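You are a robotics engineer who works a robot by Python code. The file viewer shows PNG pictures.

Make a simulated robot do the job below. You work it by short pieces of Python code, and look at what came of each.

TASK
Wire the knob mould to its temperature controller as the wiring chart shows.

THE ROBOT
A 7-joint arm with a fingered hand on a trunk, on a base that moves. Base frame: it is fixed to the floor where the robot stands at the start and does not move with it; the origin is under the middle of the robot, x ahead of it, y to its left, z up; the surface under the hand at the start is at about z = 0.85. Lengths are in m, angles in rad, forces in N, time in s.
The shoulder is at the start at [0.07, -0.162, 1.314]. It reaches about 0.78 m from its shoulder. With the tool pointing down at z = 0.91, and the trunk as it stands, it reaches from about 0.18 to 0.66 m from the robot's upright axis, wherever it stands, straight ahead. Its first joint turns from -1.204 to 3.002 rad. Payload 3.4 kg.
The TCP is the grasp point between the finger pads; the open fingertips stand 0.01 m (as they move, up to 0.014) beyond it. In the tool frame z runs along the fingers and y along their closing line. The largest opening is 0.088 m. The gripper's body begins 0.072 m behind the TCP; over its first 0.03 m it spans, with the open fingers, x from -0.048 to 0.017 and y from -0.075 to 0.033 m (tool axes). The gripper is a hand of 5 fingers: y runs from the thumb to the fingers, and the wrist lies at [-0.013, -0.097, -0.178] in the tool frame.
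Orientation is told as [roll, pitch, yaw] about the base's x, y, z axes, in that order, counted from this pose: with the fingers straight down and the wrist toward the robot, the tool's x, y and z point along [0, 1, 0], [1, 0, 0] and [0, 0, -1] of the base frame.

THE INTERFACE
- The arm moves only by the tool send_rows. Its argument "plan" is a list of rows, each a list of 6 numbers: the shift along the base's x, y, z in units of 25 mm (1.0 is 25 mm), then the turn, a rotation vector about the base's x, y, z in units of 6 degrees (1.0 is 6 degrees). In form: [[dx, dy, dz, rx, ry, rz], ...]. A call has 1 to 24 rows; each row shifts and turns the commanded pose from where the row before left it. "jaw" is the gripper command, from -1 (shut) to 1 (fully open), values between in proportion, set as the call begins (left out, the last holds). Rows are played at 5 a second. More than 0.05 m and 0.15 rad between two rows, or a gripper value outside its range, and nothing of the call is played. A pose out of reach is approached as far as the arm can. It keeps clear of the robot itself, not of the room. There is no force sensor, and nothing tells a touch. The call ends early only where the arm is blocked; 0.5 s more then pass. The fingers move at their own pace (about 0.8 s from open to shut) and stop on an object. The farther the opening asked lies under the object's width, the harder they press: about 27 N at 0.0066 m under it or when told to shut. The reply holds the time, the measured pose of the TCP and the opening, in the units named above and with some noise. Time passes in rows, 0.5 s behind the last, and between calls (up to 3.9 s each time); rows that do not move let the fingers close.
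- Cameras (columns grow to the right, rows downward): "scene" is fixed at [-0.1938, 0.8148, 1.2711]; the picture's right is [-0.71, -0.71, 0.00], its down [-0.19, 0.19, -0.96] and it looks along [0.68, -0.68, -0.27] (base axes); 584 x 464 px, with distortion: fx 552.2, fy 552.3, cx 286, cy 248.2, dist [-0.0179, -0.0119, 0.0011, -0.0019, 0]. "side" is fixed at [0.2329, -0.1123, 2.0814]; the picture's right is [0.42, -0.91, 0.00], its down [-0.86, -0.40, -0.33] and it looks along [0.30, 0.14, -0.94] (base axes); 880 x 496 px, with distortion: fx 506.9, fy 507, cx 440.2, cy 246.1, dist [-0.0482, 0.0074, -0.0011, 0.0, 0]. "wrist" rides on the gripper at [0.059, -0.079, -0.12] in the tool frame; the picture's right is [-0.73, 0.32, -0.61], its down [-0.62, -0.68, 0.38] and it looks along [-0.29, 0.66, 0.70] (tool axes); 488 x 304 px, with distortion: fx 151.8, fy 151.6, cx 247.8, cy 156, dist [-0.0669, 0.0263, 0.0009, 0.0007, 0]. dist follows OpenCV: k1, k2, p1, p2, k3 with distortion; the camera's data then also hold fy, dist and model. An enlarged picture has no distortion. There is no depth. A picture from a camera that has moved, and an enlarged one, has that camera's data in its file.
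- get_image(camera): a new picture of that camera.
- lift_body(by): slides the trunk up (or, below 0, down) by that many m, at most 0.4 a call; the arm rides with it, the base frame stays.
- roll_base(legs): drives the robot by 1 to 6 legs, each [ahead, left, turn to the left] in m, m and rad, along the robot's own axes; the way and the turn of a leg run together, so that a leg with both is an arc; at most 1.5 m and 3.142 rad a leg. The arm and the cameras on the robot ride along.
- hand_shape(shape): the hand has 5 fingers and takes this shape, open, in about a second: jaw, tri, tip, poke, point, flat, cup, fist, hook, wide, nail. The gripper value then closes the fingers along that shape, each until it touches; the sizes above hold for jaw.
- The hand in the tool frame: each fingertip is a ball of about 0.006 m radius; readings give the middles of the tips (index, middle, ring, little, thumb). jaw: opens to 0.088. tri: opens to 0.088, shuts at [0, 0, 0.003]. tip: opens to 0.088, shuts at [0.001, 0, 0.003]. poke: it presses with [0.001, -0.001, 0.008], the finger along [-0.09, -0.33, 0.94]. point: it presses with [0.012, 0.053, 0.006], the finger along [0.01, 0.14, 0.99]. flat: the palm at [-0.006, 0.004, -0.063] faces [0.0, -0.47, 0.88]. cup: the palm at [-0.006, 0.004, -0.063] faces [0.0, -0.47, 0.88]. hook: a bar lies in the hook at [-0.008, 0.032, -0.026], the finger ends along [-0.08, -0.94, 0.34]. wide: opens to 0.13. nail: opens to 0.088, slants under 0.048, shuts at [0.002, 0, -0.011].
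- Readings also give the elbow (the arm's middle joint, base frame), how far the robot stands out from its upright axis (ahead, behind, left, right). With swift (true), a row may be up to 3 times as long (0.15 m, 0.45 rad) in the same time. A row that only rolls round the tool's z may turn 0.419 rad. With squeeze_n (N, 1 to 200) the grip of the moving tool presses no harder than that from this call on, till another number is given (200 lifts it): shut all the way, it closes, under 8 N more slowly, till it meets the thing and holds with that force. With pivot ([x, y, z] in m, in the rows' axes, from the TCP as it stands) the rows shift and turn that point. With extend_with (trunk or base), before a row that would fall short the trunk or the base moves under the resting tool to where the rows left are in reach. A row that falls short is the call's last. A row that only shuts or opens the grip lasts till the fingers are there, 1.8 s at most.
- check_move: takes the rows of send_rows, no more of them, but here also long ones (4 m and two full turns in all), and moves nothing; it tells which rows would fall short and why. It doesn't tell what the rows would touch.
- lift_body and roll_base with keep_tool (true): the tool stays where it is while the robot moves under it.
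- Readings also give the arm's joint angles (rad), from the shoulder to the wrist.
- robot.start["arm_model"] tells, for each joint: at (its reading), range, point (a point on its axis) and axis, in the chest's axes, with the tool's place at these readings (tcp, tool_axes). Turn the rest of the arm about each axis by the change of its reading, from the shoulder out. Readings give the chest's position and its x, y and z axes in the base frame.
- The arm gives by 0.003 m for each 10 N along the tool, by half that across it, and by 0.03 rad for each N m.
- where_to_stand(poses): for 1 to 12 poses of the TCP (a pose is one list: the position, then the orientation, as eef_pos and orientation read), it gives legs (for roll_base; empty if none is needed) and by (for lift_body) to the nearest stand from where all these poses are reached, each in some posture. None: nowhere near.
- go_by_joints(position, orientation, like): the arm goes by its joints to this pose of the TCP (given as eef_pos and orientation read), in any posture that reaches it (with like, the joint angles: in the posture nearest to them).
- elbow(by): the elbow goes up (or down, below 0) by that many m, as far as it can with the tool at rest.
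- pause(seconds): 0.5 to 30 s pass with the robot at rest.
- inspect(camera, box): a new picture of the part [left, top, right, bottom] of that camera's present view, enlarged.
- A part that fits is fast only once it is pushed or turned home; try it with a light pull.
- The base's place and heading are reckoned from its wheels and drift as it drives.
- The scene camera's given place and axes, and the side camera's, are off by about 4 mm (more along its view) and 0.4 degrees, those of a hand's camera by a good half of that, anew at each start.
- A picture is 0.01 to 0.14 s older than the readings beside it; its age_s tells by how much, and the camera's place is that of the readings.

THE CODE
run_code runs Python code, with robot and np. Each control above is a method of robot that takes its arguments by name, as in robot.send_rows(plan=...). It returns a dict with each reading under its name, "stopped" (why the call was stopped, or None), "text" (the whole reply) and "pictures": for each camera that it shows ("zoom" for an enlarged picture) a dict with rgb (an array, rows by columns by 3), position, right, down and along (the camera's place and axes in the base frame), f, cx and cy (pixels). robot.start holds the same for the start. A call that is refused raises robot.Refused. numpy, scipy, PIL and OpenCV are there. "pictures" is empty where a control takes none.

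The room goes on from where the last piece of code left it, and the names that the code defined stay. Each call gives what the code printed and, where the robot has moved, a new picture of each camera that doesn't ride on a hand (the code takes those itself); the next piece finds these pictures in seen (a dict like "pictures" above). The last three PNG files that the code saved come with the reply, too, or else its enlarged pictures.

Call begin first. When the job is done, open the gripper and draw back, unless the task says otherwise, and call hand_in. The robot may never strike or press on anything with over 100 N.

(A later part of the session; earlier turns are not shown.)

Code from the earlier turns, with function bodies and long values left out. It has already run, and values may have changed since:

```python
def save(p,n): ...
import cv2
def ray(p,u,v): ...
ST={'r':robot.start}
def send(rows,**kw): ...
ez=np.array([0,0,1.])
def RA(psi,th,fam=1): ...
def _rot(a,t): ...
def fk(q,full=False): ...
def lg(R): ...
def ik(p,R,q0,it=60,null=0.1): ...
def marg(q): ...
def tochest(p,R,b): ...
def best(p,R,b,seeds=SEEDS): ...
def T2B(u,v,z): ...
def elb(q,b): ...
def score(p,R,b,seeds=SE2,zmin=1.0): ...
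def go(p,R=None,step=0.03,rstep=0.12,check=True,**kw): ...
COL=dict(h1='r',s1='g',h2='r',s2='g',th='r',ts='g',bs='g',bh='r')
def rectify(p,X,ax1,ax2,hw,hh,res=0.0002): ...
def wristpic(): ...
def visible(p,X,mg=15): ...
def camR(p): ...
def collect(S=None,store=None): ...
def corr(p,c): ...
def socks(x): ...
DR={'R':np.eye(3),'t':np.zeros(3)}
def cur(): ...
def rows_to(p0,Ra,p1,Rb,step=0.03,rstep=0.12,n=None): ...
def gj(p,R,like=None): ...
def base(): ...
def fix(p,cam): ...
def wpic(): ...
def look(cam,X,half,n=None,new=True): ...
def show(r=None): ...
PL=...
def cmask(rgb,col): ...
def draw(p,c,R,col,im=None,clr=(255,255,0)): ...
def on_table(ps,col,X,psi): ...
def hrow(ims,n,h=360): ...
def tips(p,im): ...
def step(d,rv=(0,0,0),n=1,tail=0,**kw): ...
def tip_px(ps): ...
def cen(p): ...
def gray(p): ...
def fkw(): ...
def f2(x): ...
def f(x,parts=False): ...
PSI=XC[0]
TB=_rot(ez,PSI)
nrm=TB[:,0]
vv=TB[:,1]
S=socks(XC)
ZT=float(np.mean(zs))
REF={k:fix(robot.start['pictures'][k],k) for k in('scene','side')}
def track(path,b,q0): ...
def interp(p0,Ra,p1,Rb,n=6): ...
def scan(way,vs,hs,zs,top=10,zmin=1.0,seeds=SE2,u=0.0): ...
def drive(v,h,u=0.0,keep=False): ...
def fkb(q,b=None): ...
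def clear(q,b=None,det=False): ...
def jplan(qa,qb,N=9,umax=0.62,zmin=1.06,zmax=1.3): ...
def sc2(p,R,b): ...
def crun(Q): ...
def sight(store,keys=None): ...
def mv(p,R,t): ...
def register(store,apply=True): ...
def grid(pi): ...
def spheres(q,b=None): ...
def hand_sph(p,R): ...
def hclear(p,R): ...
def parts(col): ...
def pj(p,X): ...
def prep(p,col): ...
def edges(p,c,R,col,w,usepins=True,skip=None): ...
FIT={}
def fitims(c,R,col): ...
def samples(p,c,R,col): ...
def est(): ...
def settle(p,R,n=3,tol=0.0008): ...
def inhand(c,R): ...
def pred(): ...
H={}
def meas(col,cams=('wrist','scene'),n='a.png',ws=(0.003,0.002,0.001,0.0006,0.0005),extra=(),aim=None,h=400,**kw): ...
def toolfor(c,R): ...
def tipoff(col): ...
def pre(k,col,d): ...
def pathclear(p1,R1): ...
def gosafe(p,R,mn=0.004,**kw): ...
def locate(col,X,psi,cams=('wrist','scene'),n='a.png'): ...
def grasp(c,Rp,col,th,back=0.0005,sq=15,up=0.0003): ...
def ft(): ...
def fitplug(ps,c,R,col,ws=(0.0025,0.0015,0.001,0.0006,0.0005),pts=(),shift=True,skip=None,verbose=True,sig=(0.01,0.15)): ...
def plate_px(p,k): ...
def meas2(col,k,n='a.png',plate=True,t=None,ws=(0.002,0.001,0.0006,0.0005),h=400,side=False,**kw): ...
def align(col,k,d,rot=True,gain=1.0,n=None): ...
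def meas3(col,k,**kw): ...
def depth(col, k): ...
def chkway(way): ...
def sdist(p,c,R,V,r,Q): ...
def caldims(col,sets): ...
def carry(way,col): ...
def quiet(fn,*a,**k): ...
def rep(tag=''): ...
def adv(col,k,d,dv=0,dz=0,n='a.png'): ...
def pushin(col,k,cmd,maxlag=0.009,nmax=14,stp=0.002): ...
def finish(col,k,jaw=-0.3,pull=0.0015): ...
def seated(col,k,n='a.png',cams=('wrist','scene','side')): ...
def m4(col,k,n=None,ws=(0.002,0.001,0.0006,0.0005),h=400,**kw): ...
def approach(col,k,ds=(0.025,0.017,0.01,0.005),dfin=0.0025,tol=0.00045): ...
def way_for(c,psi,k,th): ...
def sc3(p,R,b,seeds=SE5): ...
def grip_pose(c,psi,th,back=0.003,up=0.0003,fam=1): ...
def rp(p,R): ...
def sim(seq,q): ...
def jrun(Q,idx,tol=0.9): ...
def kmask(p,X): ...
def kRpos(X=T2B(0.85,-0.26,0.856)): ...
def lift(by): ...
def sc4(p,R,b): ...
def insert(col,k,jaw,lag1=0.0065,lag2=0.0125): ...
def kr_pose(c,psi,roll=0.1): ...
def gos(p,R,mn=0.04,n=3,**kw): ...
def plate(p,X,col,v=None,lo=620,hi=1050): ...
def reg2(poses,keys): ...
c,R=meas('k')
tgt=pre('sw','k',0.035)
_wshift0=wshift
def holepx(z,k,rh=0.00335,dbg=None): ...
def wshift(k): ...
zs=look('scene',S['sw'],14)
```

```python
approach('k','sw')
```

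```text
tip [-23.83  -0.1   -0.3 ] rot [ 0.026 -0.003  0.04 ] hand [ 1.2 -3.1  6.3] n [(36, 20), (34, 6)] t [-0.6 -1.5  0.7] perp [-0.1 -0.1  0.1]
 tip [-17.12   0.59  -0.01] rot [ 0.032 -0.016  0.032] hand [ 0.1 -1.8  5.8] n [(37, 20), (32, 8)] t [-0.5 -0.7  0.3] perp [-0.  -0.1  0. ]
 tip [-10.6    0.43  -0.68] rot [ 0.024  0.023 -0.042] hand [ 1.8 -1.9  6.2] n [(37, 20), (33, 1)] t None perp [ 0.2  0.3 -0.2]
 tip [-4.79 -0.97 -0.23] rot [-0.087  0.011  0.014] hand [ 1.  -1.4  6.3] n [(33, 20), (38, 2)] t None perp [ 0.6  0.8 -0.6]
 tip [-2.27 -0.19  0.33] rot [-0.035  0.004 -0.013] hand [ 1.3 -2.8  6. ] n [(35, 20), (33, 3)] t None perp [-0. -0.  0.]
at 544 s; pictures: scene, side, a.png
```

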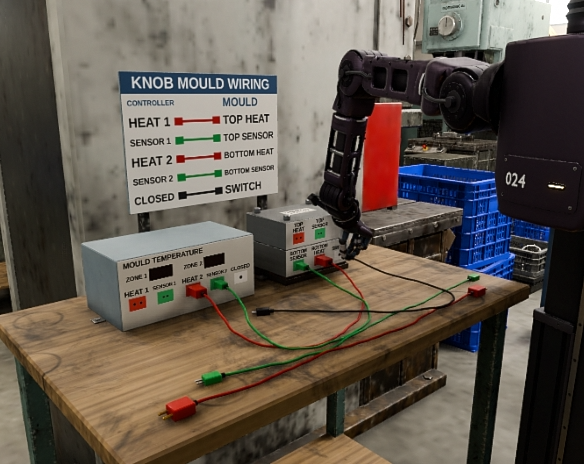

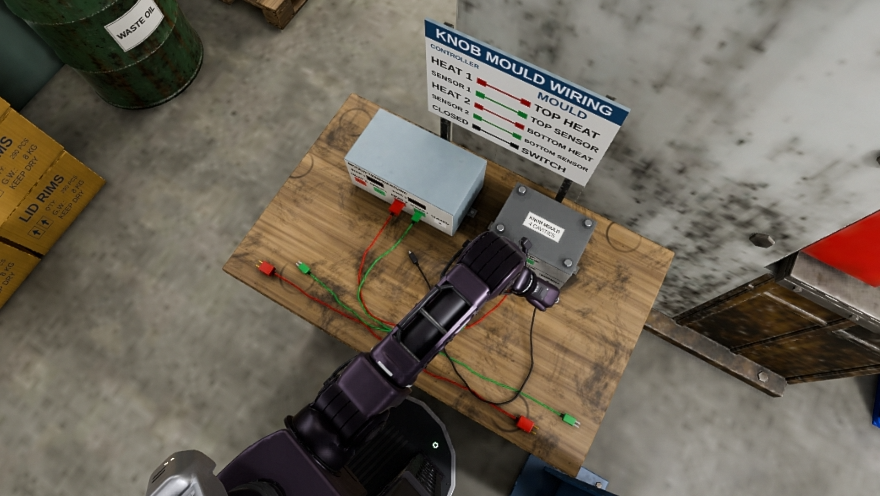

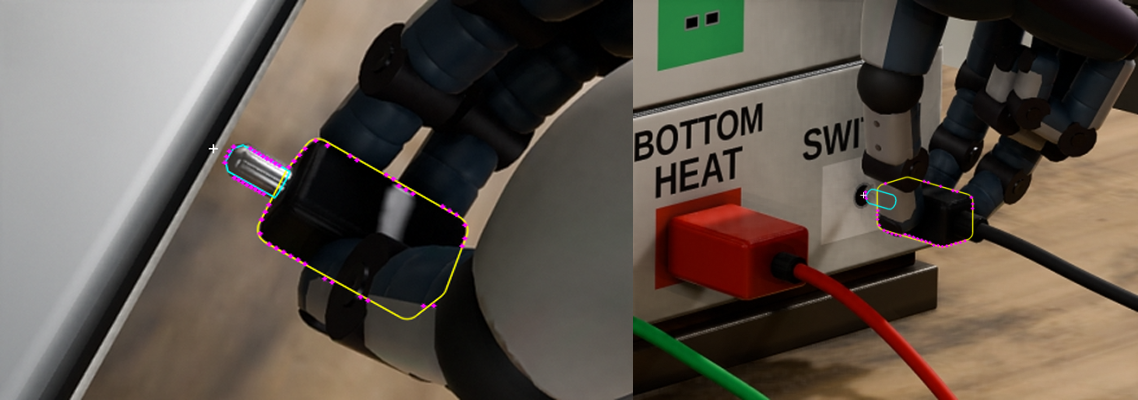

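```python
Es=[H['e'].copy()]
for i in range(3):
    m4('k','sw');Es.append(H['e'].copy())
H['e']=np.mean(Es,0);print(np.round(H['e']*1000,2))
hrow([look('scene',S['sw']-0.008*nrm,14)['rgb'],look('wrist',S['sw']-0.008*nrm,25)['rgb']],'a.png',420)
```

```text
tip [-2.55  0.65  1.31] rot [ 0.025 -0.025  0.023] hand [ 1.1 -2.8  5.6] n [(35, 20), (31, 4)] t None perp [-0.2 -0.3  0.2]
 tip [-2.35  0.26  0.18] rot [-0.084  0.012  0.013] hand [ 1.2 -2.7  5.9] n [(33, 20), (37, 4)] t None perp [-0.1 -0.1  0.1]
 tip [-2.39  0.31  0.43] rot [-0.066  0.005  0.014] hand [ 1.2 -2.7  5.8] n [(33, 20), (37, 3)] t None perp [-0.1 -0.2  0.1]
[-2.39  0.26  0.56]
at 544 s; pictures: a.png
```

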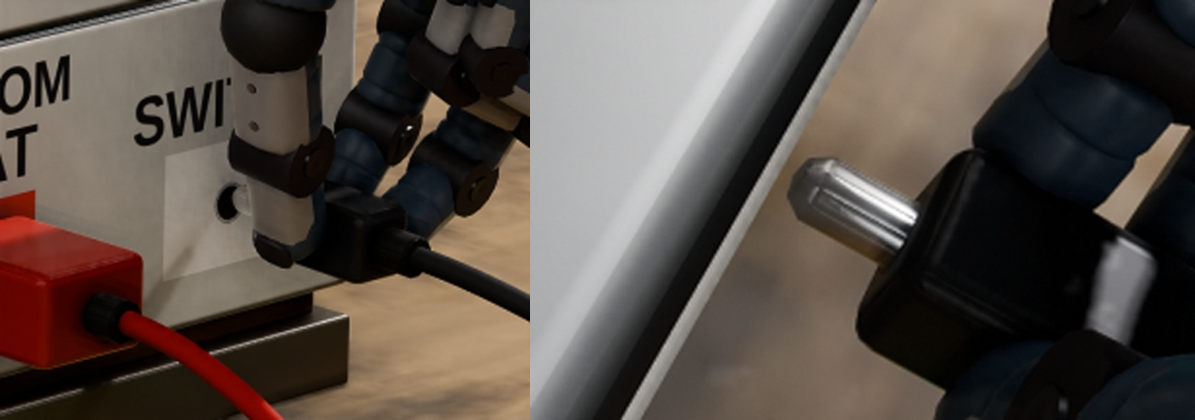

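```python
e=H['e'].copy();step(TB@np.array([-e[0],-0.6*e[1],-0.6*e[2]]),tail=2);H['e'][0]=0.0
d=pushin('k','sw',0.0,maxlag=0.0065,nmax=5)
save(look('wrist',S['sw']-0.012*nrm,40),'b.png')
```

```text
cmd 2.0 depth 1.12 tcp [-23.4  -0.6   5.4] fy [  9.1   9.4 -12.5]
cmd 4.0 depth 0.9 tcp [-22.7  -0.7   5.7] fy [  9.1   9.4 -12. ]
cmd 6.0 depth 1.07 tcp [-21.   -2.1   6.5] fy [  8.8  10.3 -11.9]
cmd 8.0 depth 2.13 tcp [-19.6  -1.8   5.6] fy [  8.8  10.3 -11.9]
cmd 10.0 depth 3.15 tcp [-17.6  -2.2   7. ] fy [  8.6  10.3 -11.9]
at 549 s; pictures: scene, side, a.png, b.png
```

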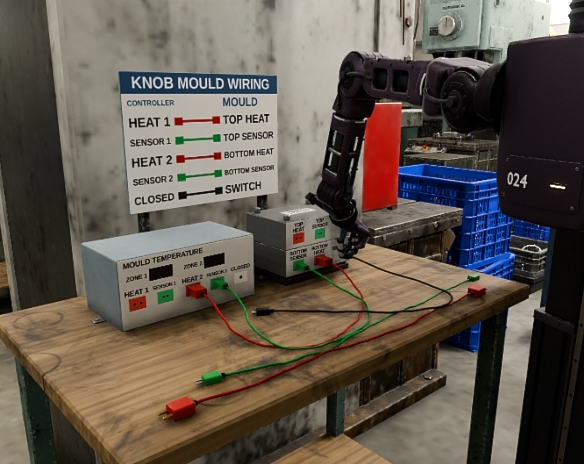

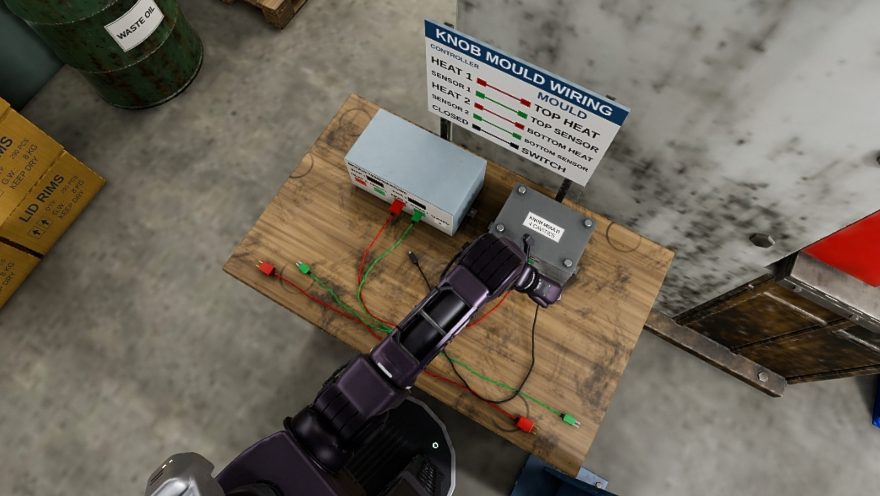

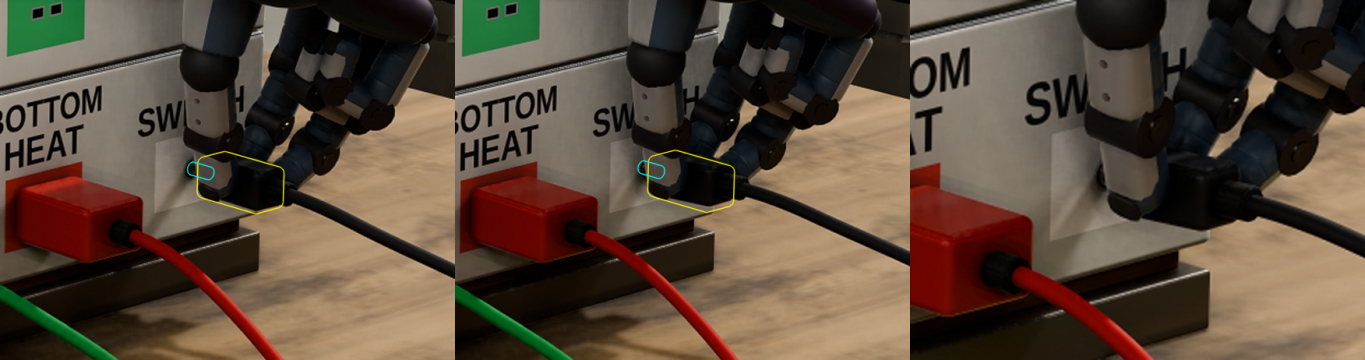

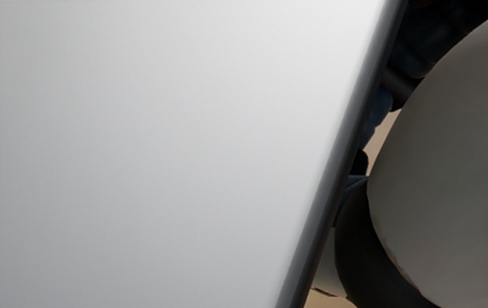

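```python
z=look('scene',S['sw']-0.018*nrm,14)
ims=[z['rgb']]
gam=lambda im:(255*(im/255.)**0.5).astype(np.uint8)
z2=dict(z);z2['rgb']=gam(z['rgb'])
ims=[z2['rgb']]+[draw(z2,S['sw']+nrm*(d_-tipoff('k')),TB,'k') for d_ in(0.003,0.006)]
hrow(ims,'a.png',420);show();ft()
```

```text
t 548.9 uvz [ 0.6374 -0.1617  0.8988] ori [ 0.255  -0.005  -1.6686] w 0.0077 q [-0.09, 1.79, -1.45, 1.52, -1.79, 0.61, -0.03]  
w 0.0077 [[6.4, 8.6, 2.8], [-8.0, 10.3, 3.7], [-1.2, -11.9, 1.0]]
at 549 s; pictures: a.png
```

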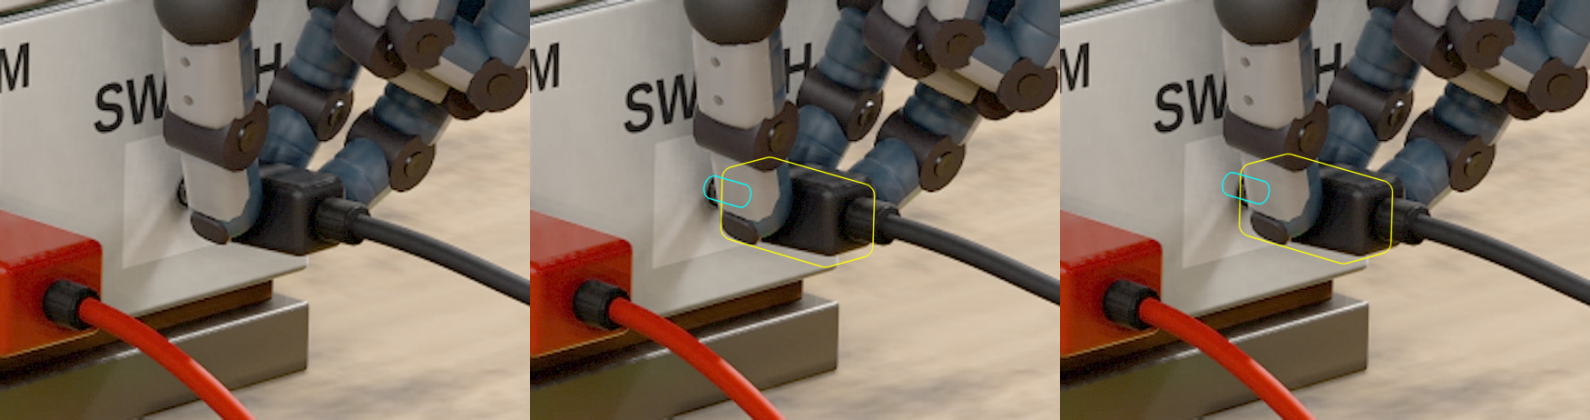

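```python
def kview(ds=(0.003,),k='sw',extra=()):
    z=look('scene',S[k]-0.018*nrm,12);z2=dict(z);z2['rgb']=gam(z['rgb'])
    return [draw(z2,S[k]+nrm*(d_-tipoff('k')),TB,'k') for d_ in ds]
def avgp(k,n=4):
    o=[]
    for i in range(n):
        wpic();o.append(TB.T@(cur()[0]-S[k]))
    return np.round(np.mean(o,0)*1000,1)
step(TB@np.array([-0.003,0.0015,-0.0012]),n=2,tail=2);H['cmd']-=0.003
print(TB.T@(cur()[0]-S['sw'])*1000);ft()
hrow(kview((0.002,0.004)),'a.png',420)
```

```text
[-18.4666  -0.5683   4.5806]
w 0.0077 [[8.5, 9.3, 4.5], [-8.0, 10.3, 3.7], [0.0, -11.2, 2.0]]
at 550 s; pictures: scene, side, a.png
```

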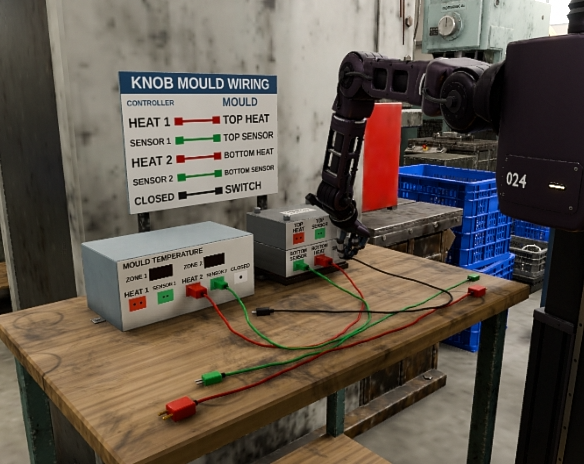

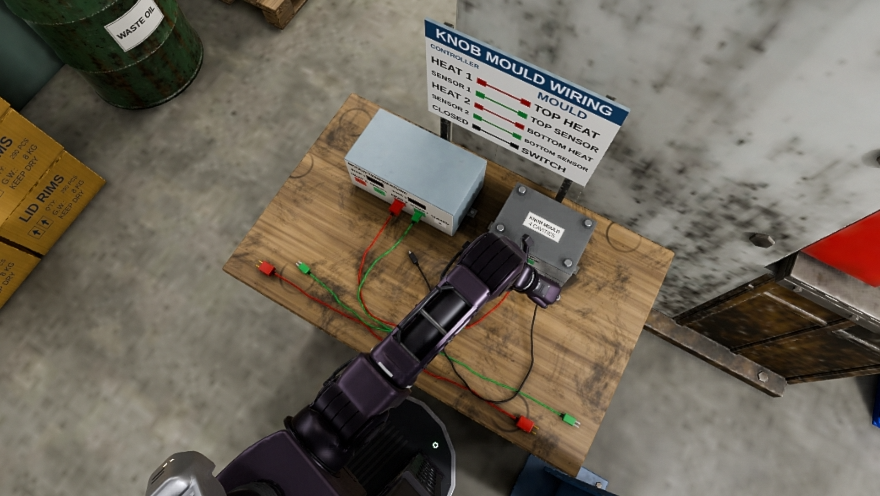

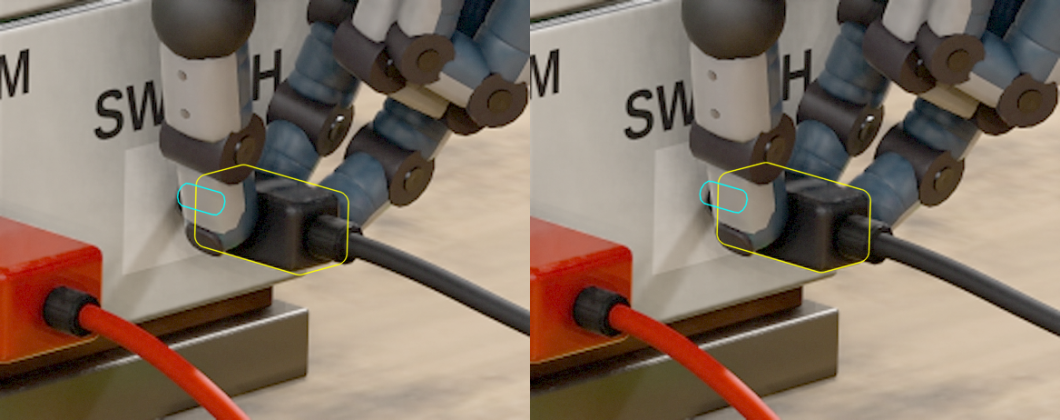

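```python
def ktrack0(k,d0):
    z=look('scene',S[k]-0.018*nrm,12);X=S[k]+nrm*(d0-0.009-0.028-0.003);uv,s=pj(z,X);u,v=np.round(uv).astype(int);r=int(0.008*s)
    g=gam(z['rgb']).astype(np.float32).mean(2)
    H['tpl']=(g[v-r:v+r,u-r:u+r].copy(),np.array([u-r,v-r]),d0,pj(z,X+0.001*nrm)[0]-uv,pj(z,X+0.001*ez)[0]-uv)
def ktrack(k):
    z=look('scene',S[k]-0.018*nrm,12);g=gam(z['rgb']).astype(np.float32).mean(2);T,o,d0,a,b=H['tpl']
    m=cv2.matchTemplate(g,T,cv2.TM_CCOEFF_NORMED);_,mx,_,l=cv2.minMaxLoc(m)
    x=np.linalg.solve(np.c_[a,b],np.array(l)-o);d=d0+x[0]/1000
    z2=dict(z);z2['rgb']=gam(z['rgb'])
    return d,x[1],mx,draw(z2,S[k]+nrm*(d-tipoff('k')),TB,'k')
ktrack0('sw',0.004)
ims=[]
for i in range(4):
    step(0.002*nrm,tail=2);H['cmd']+=0.002
    d,dz,mx,im=ktrack('sw');ims.append(im);t=np.array(ST['r']['fingertips'])
    print('cmd',round(H['cmd']*1000,1),'d',round(d*1000,2),'dz',round(dz,2),round(mx,2),'tcp',np.round(TB.T@(cur()[0]-S['sw'])*1000,1),'fy',np.round(t[[0,1,4],1]*1000,1),'thx',round(t[4,0]*1000,1))
    if d>0.0088 or H['cmd']-d>0.009:break
hrow([ims[0],ims[-1]],'a.png',420)
```

```text
cmd 9.0 d 4.25 dz 0.47 0.98 tcp [-18.   -0.4   4.9] fy [  9.3   8.4 -11.2] thx 0.0
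cmd 11.0 d 3.4 dz 2.22 0.95 tcp [-18.7  -1.3   6.4] fy [  8.4  10.2 -11.2] thx 0.0
cmd 13.0 d 4.32 dz 2.37 0.92 tcp [-16.5  -0.9   6.6] fy [  9.3   9.  -12.6] thx -0.6
cmd 15.0 d 8.35 dz 0.77 0.94 tcp [-11.9  -0.7   5.1] fy [  9.3   9.  -12.6] thx -0.6
at 553 s; pictures: scene, side, a.png
```

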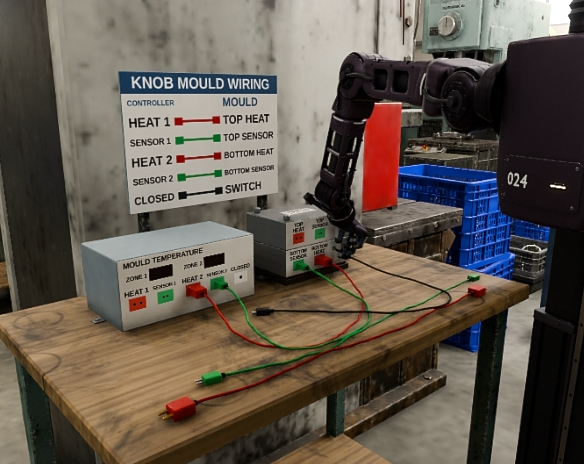

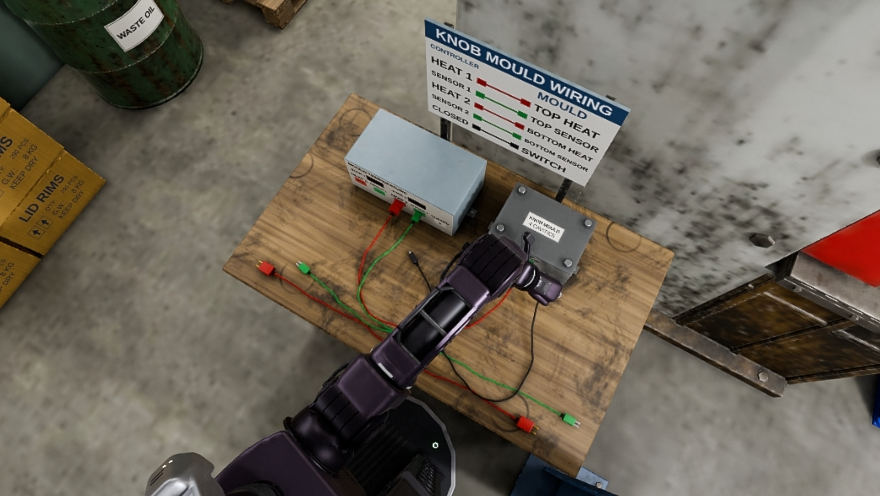

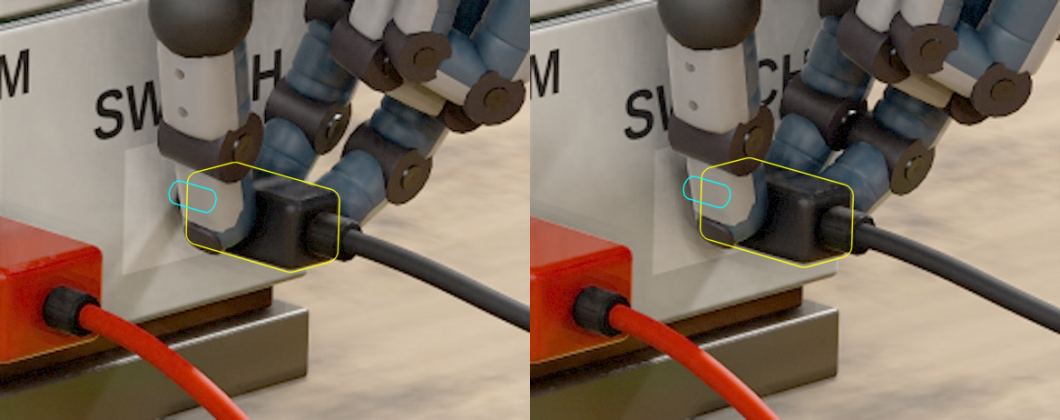

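```python
def kfinish(k,d0,pull=0.0015):
    for i in range(3):
        step(0.0015*nrm,tail=2);H['cmd']+=0.0015;d,dz,mx,im=ktrack(k);print('push',round(H['cmd']*1000,1),round(d*1000,2),round(dz,2),round(mx,2),np.round(TB.T@(cur()[0]-S[k])*1000,1))
        if d-d0<0.00015:break
        d0=d
    back=H['cmd']-d+pull;step(-back*nrm,n=4,tail=2);d2,dz,mx,im2=ktrack(k);print('after light pull',round(d2*1000,2),round(dz,2),np.round(TB.T@(cur()[0]-S[k])*1000,1))
    hrow([im,im2],'a.png',420);return d,d2
d,d2=kfinish('sw',d)
```

```text
push 16.5 9.71 0.82 0.95 [-11.4  -0.6   5.2]
push 18.0 9.49 0.87 0.94 [-11.7   0.5   5.6]
after light pull 11.69 -1.01 [-14.6  -0.4   5.3]
at 556 s; pictures: scene, side, a.png
```

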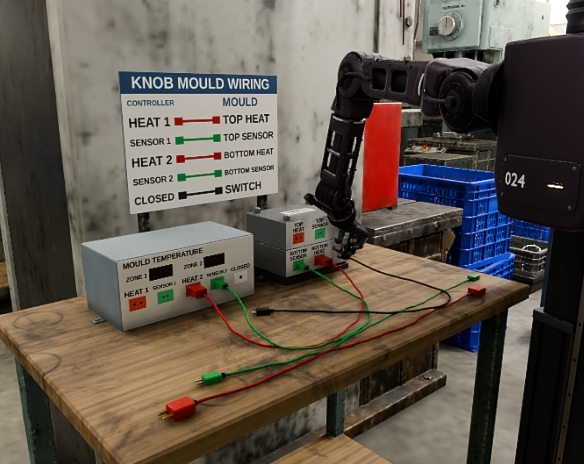

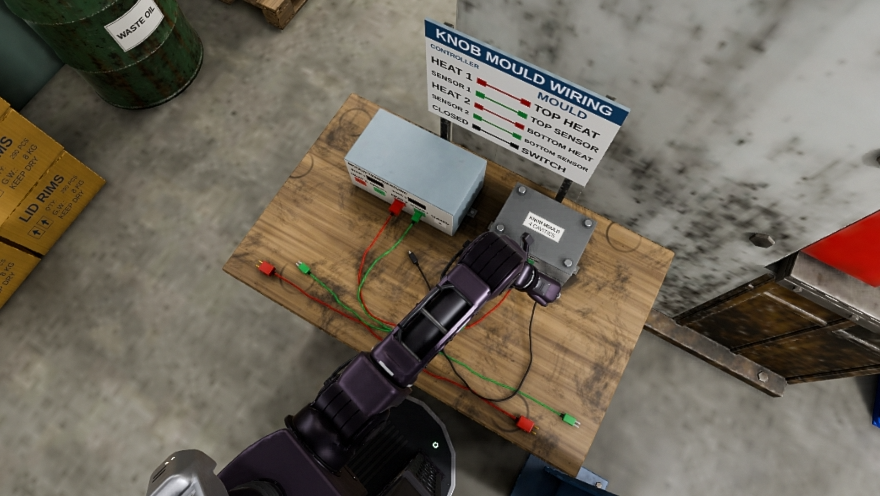

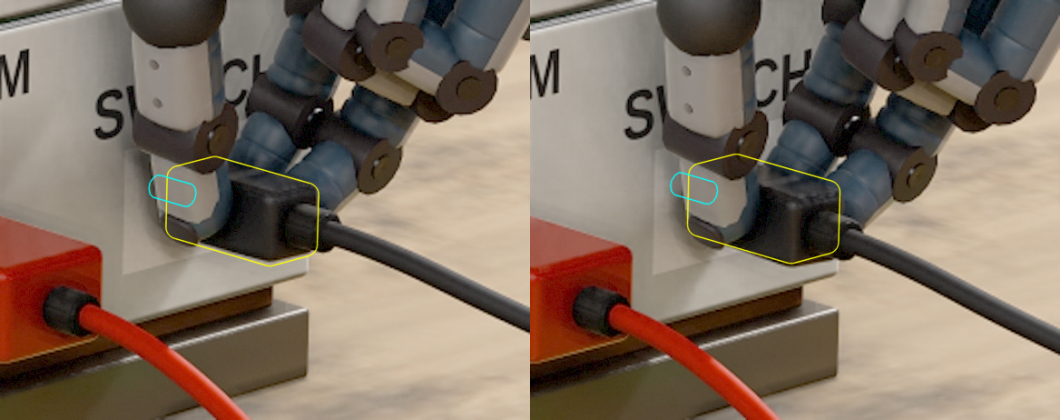

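```python
step(0.002*nrm,tail=1)
send([[0]*6]*3,jaw=-0.3)
step(-0.004*nrm);step(-0.012*nrm+0.03*ez,n=4);step(-0.06*nrm+0.015*ez,n=3);show()
seated('k','sw')
print(ktrack('sw')[:3])
hrow([gam(look('wrist',S['sw']-0.012*nrm,30)['rgb']),gam(look('scene',S['sw']-0.012*nrm,12)['rgb'])],'b.png',420)
```

```text
t 560.7 uvz [ 0.5633 -0.1593  0.9423] ori [ 0.259  -0.003  -1.6666] w 0.0297 q [-0.1, 2.0, -1.53, 1.96, -2.14, 0.62, 0.41]  
sw gap/offset mm [-0.12  0.76 -0.53] rot [ 0.039 -0.005 -0.039] [56, 48, 50]
(np.float64(0.010309216451117566), np.float64(-1.4022550132434037), 0.7605018019676208)
at 561 s; pictures: scene, side, a.png, b.png
```

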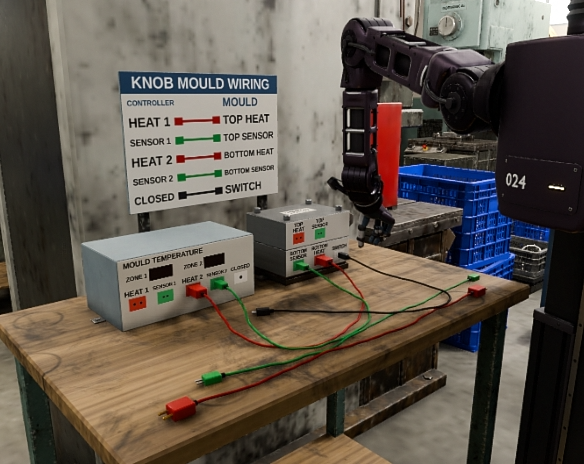

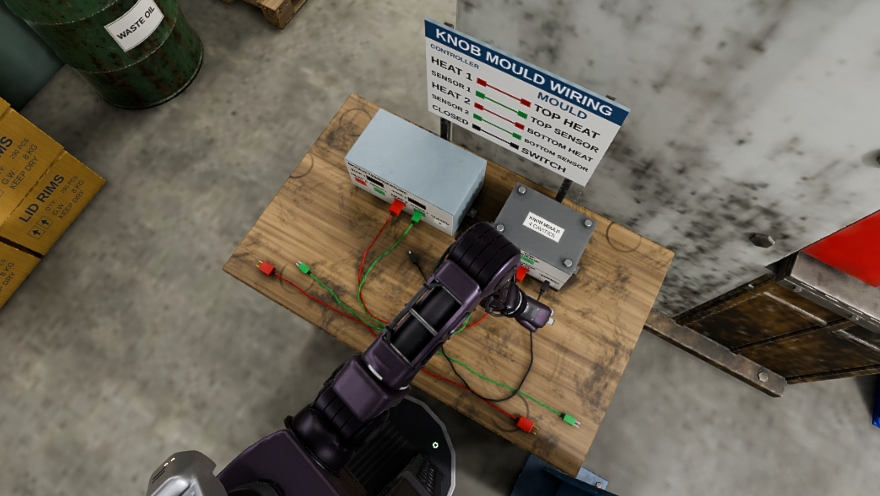

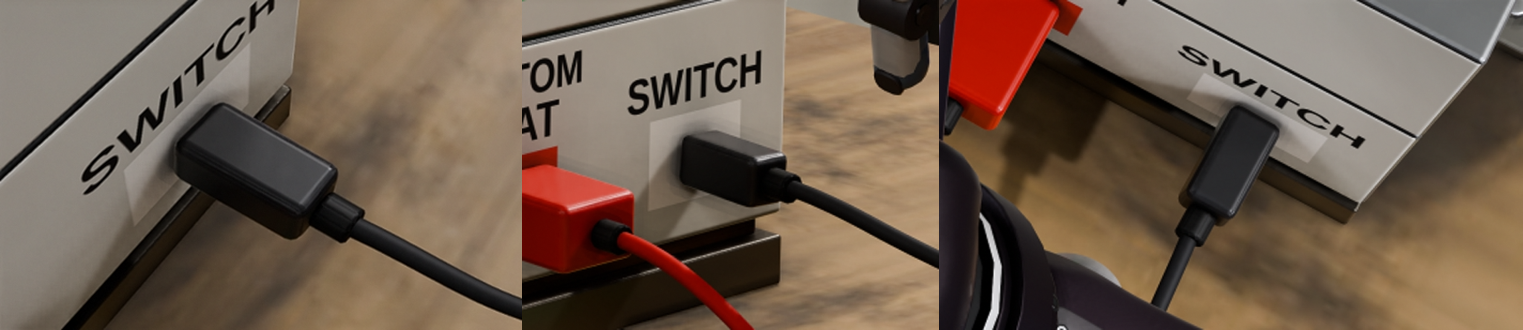

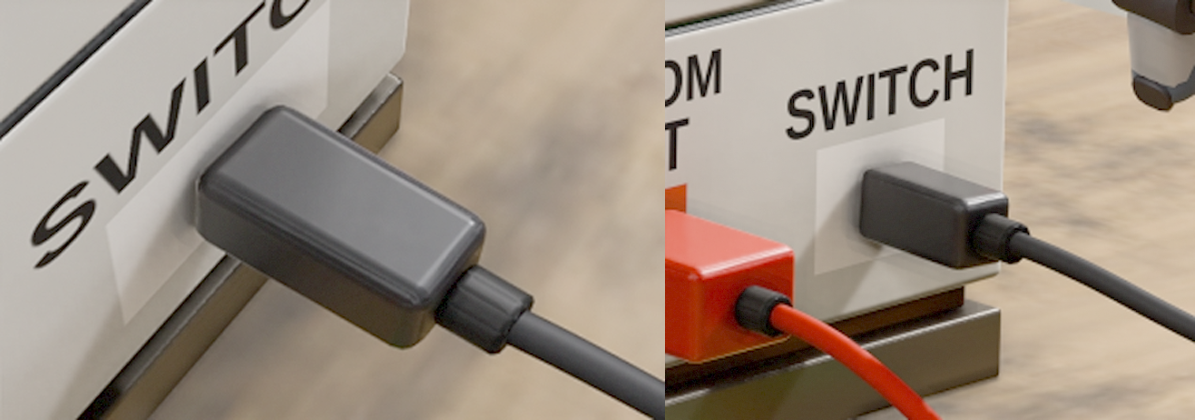

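```python
c,Rp,psi=locate('g',T2B(0.3937,-0.3486,ZT+0.005),-1.66,cams=('side','scene'))
p,R=grip_pose(c,psi,0.19,0.001,0.035);print(psi,chkway([(p+[0,0,0.04],R),(p,R)]))
```

```text
plug uvz [ 0.3935 -0.3487  0.8553] psi -1.652 rms 0.15
plug uvz [ 0.3938 -0.349   0.855 ] rpy [ 0.113 -0.032 -1.593] n [(56, 74), (23, 11)] med 0.084 along 0.0 perp [0. 0. 0.]
n/leg 12 every row is in reach
-1.670595575895341 True
at 561 s; pictures: scene, side, a.png
```

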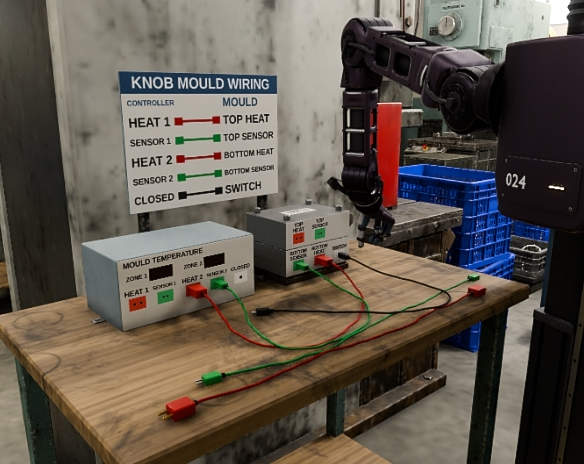

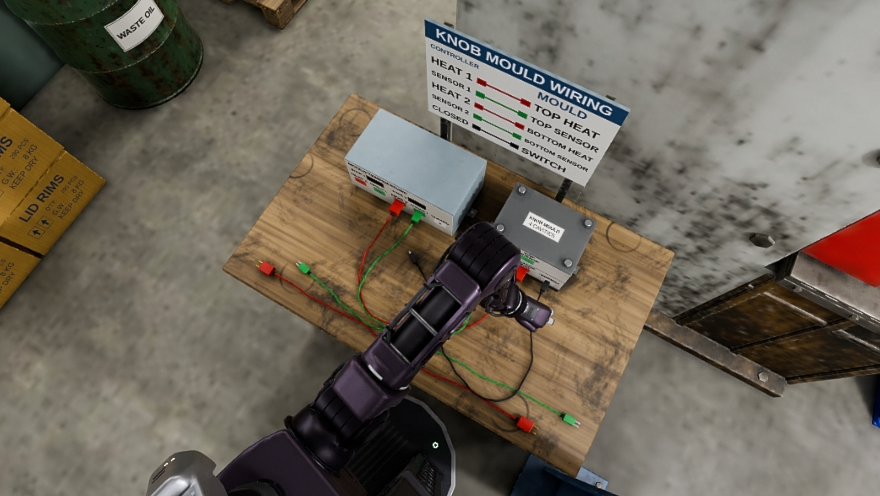

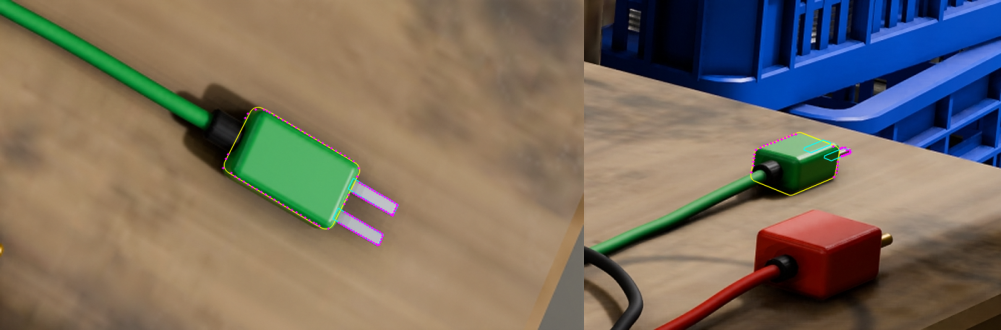

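```python
def tp(u,v,z,psi,th):return T2B(u,v,z),RA(psi,th)
way=[(p+[0,0,0.04],R),(p,R),tp(0.45,-0.28,0.93,-1.1,0.19),tp(0.53,-0.17,0.96,-0.5,0.19),tp(0.59,-0.091,0.962,PSI,0.19),tp(0.64,-0.091,0.962,PSI,0.19)]
chkway(way)
print(hclear(*way[-1]))
ok=gos(p+[0,0,0.04],R,jaw=-0.2)
if ok:gosafe(p,R);show()
c,Rp,psi=locate('g',c,psi)
```

```text
n/leg 4 every row is in reach
[0.097 0.071 0.042 0.022 0.068]
t 565.1 uvz [ 0.3927 -0.3466  0.9345] ori [ 0.187  -0.009   3.0424] w 0.0328 q [-0.02, 1.52, -2.58, 1.35, 0.7, 0.99, -1.11]  
clear 0.127 elbow [ 0.4765 -0.0667  1.2394]
t 565.9 uvz [ 0.3931 -0.347   0.8966] ori [ 0.196  -0.001   3.0414] w 0.0328 q [-0.16, 1.42, -2.44, 1.26, 0.75, 0.98, -1.05]  
plug uvz [ 0.391  -0.3501  0.8553] psi -1.287 rms 1.76
plug uvz [ 0.3911 -0.3516  0.8613] rpy [-0.     0.957 -1.278] n [(25, 13), (13, 4)] med 0.131 along 1.1 perp [-1.  -0.7  0.4]
at 566 s; pictures: scene, side, a.png
```

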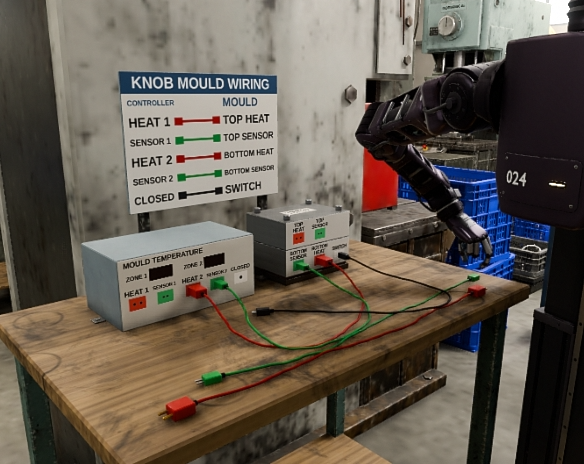

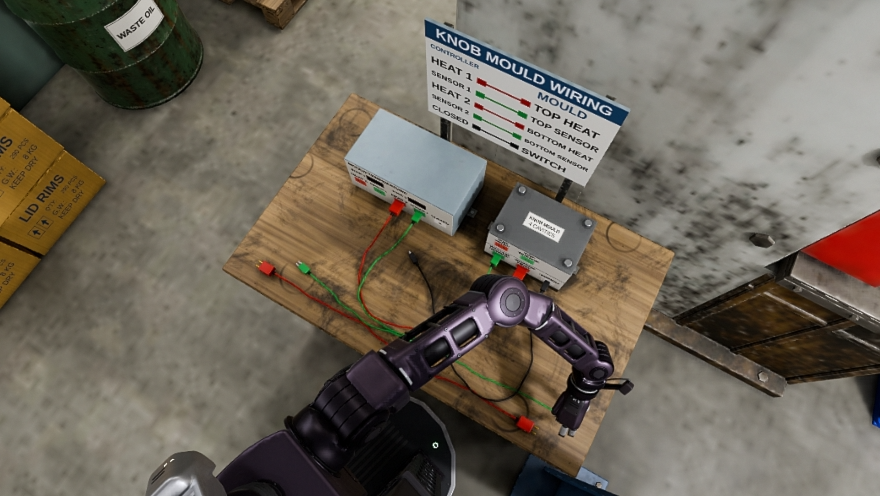

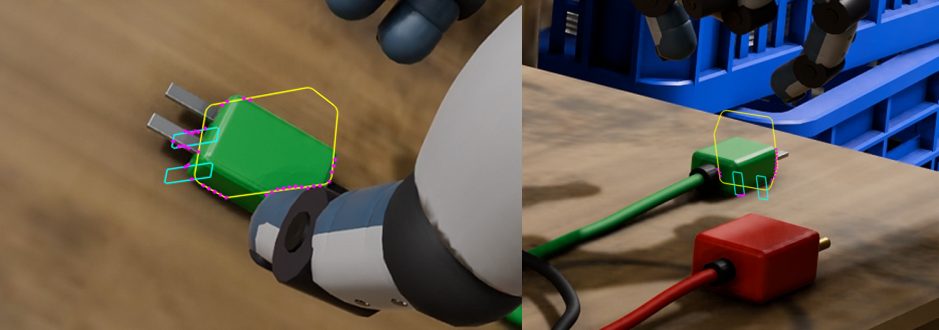

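```python
c0=T2B(0.3935,-0.3487,ZT+PL['g']['d'][2]/2);psi0=-1.66;Rp0=_rot(ez,psi0)
pw=look('wrist',c0,46);ps=look('scene',c0,30)
hrow([draw(pw,c0,Rp0,'g'),draw(ps,c0,Rp0,'g')],'a.png',400)
print(DR)
```

```text
{'R': array([[ 1.    ,  0.0076,  0.    ],
       [-0.0076,  1.    ,  0.    ],
       [ 0.    ,  0.    ,  1.    ]]), 't': array([-0.002 , -0.0038, -0.0014])}
at 566 s; pictures: a.png
```

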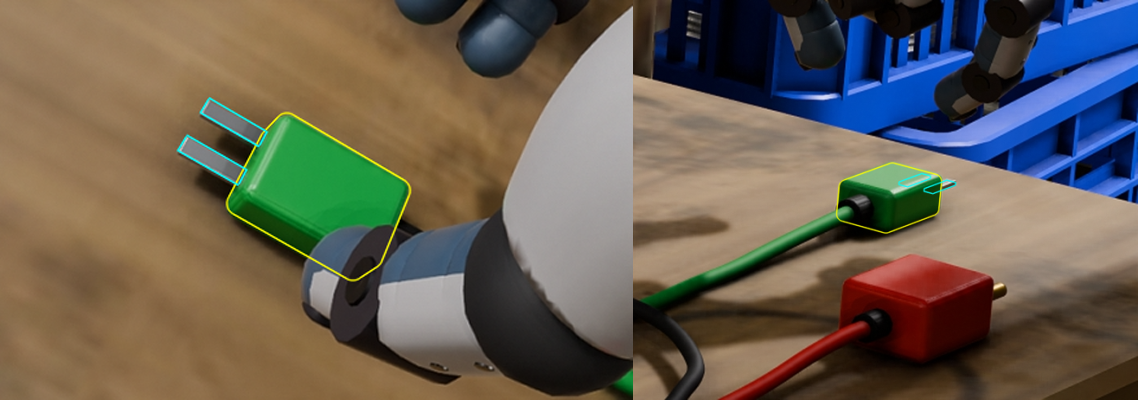

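```python
c,Rp=fitplug([pw,ps],c0,Rp0,'g',shift=True,ws=(0.0015,0.001,0.0006,0.0005))
print(np.round(TB.T@(c-c0)*1000,1),np.round(FIT['sh']*1000,1))
im0=fitims(c,Rp,'g')
if np.linalg.norm(c-c0)<0.002 and np.abs(lg(Rp@Rp0.T)).max()<0.08:
    grasp(c,Rp,'g',0.19,back=0.001,sq=15)
    step([0,0,0.012],n=3,tail=2);robot.pause(seconds=2);send([[0]*6]);ft()
    meas('g')
```

```text
plug uvz [ 0.3935 -0.349   0.8556] rpy [ 0.017 -0.011 -1.581] n [(44, 66), (33, 10)] med 0.051 along -0.7 perp [-0.3 -0.2  0.1]
[ 0.  -0.3  0.3] [-0.4 -0.2  0.1]
clear [0.139 0.111 0.074 0.05  0.129]
settle err [-0.1  0.4 -0.3]
t 568.8 uvz [ 0.3924 -0.3482  0.8624] ori [0.185  0.     3.0564] w 0.0328 q [-0.37, 1.36, -2.15, 1.16, 0.68, 0.95, -0.99]  
in hand [-0.5 -1.1  6.8] [-3.125 -0.174  0.004]
0.0098 [[0.0066, 0.0107, 0.0046], [-0.0067, 0.0115, 0.0031], [-0.0016, -0.015, 0.0025]]
w 0.009 [[6.8, 8.8, 4.3], [-6.7, 11.5, 3.1], [-1.6, -15.0, 2.5]]
plug uvz [ 0.3957 -0.349   0.8675] rpy [ 0.03   0.035 -1.511] n [(35, 64), (35, 0)] med 0.053 along 0.7 perp [-0.4 -0.3  0.2]
in hand [-0.7 -1.4  6.4] [-3.098 -0.221 -0.069]
at 574 s; pictures: scene, side, a.png
```

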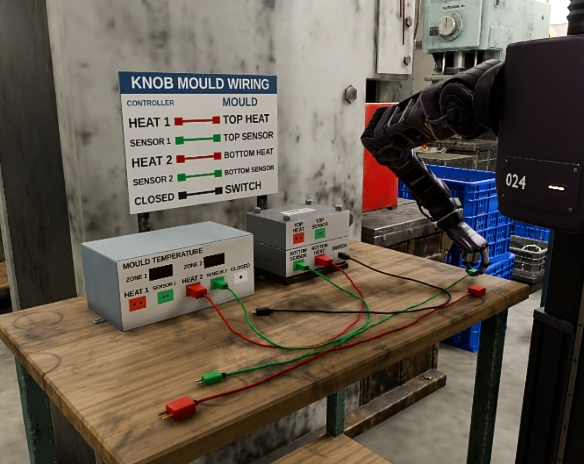

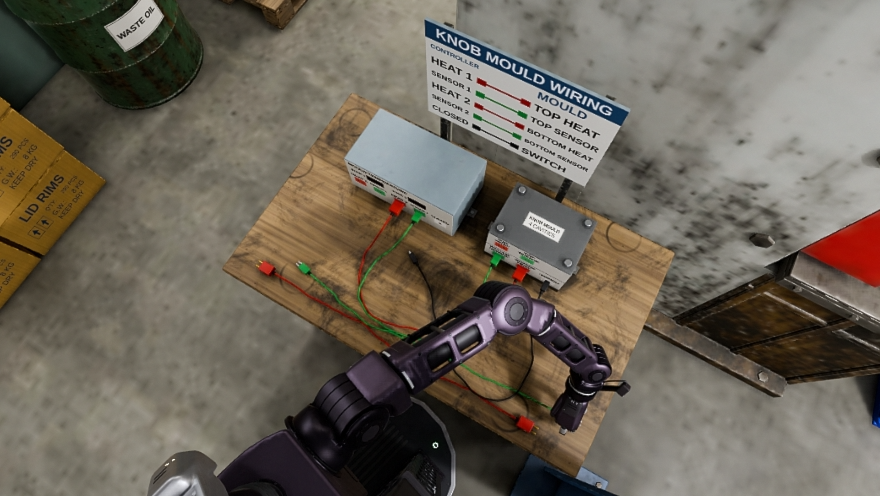

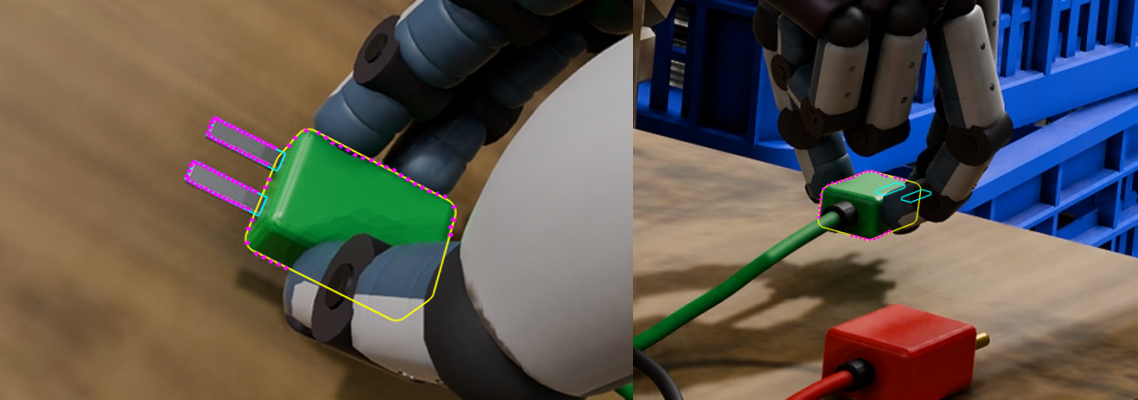

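```python
robot.pause(seconds=3);send([[0]*6]);ft()
meas('g');print(PL['g'])
```

```text
w 0.008 [[8.8, 8.9, 4.1], [-8.1, 10.4, 4.0], [-1.6, -15.0, 2.5]]
plug uvz [ 0.3955 -0.3497  0.8674] rpy [ 0.026 -0.013 -1.447] n [(36, 64), (25, 2)] med 0.051 along 0.2 perp [-0.4 -0.3  0.2]
in hand [-0.  -1.1  6.7] [-3.091 -0.172 -0.134]
{'d': (np.float64(0.027833130874605896), np.float64(0.017659716196920788), np.float64(0.012355621644662753)), 'rr': np.float64(0.0021384838583053964), 'py': np.float64(0.0040335001674579275), 'pl': np.float64(0.011876214651284444), 'pw': (np.float64(0.00283339969180917), np.float64(0.0008005098021452583))}
at 577 s; pictures: scene, side, a.png
```

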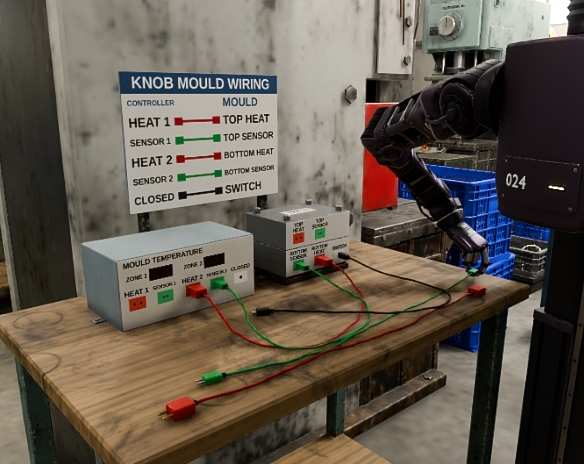

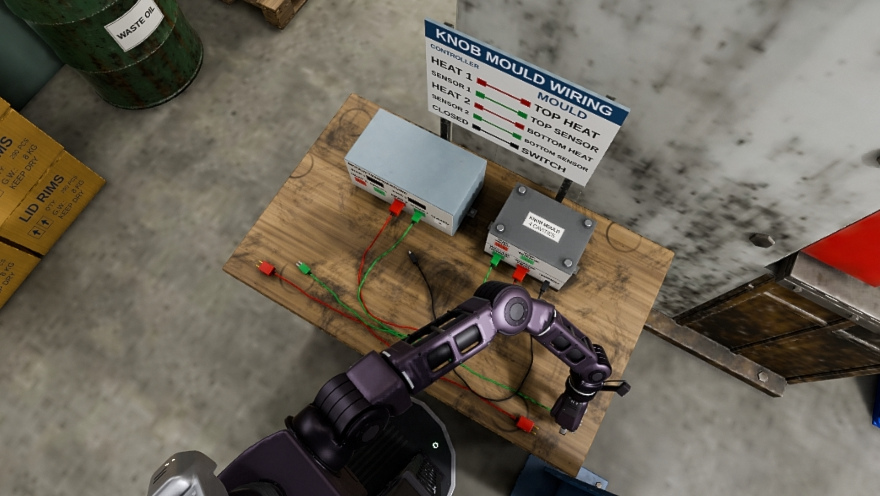

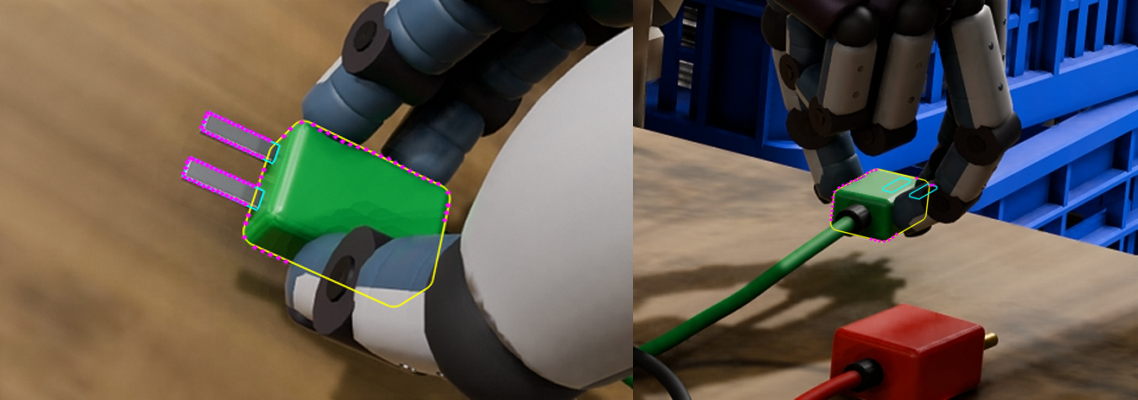

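```python
dz=H['c'][2]-(ZT+PL['g']['d'][2]/2)
print(dz)
step([0,0,-(dz-0.0003)],rv=np.array([0,0,-0.1]),n=3,tail=1);show()
c,Rp=pred()
send([[0]*6]*3,jaw=-0.2)
step([0,0,0.03],n=3,tail=2)
c=np.r_[c[:2],ZT+PL['g']['d'][2]/2];psi=np.arctan2(Rp[1,0],Rp[0,0])
def relocate(col,c,psi,ws=(0.003,0.002,0.001,0.0006,0.0005),n='a.png'):
    c=np.r_[c[:2],ZT+PL[col]['d'][2]/2]
    ps=[look('wrist',c,46),look('scene',c,30)]
    c,Rp=fitplug(ps,c,_rot(ez,psi),col,shift=True,ws=ws,sig=(0.005,0.08))
    hrow(fitims(c,Rp,col),n,330);return c,Rp,np.arctan2(Rp[1,0],Rp[0,0])
c,Rp,psi=relocate('g',c,psi)
```

```text
0.012123976894317878
t 578.2 uvz [ 0.3951 -0.3485  0.8628] ori [0.185  0.001  2.9544] w 0.0089 q [-0.42, 1.33, -2.14, 1.09, 0.73, 1.06, -0.92]  
plug uvz [ 0.3955 -0.3494  0.8558] rpy [ 0.038 -0.035 -1.575] n [(41, 64), (21, 12)] med 0.051 along -0.6 perp [-1.4 -0.9  0.4]
at 581 s; pictures: scene, side, a.png
```

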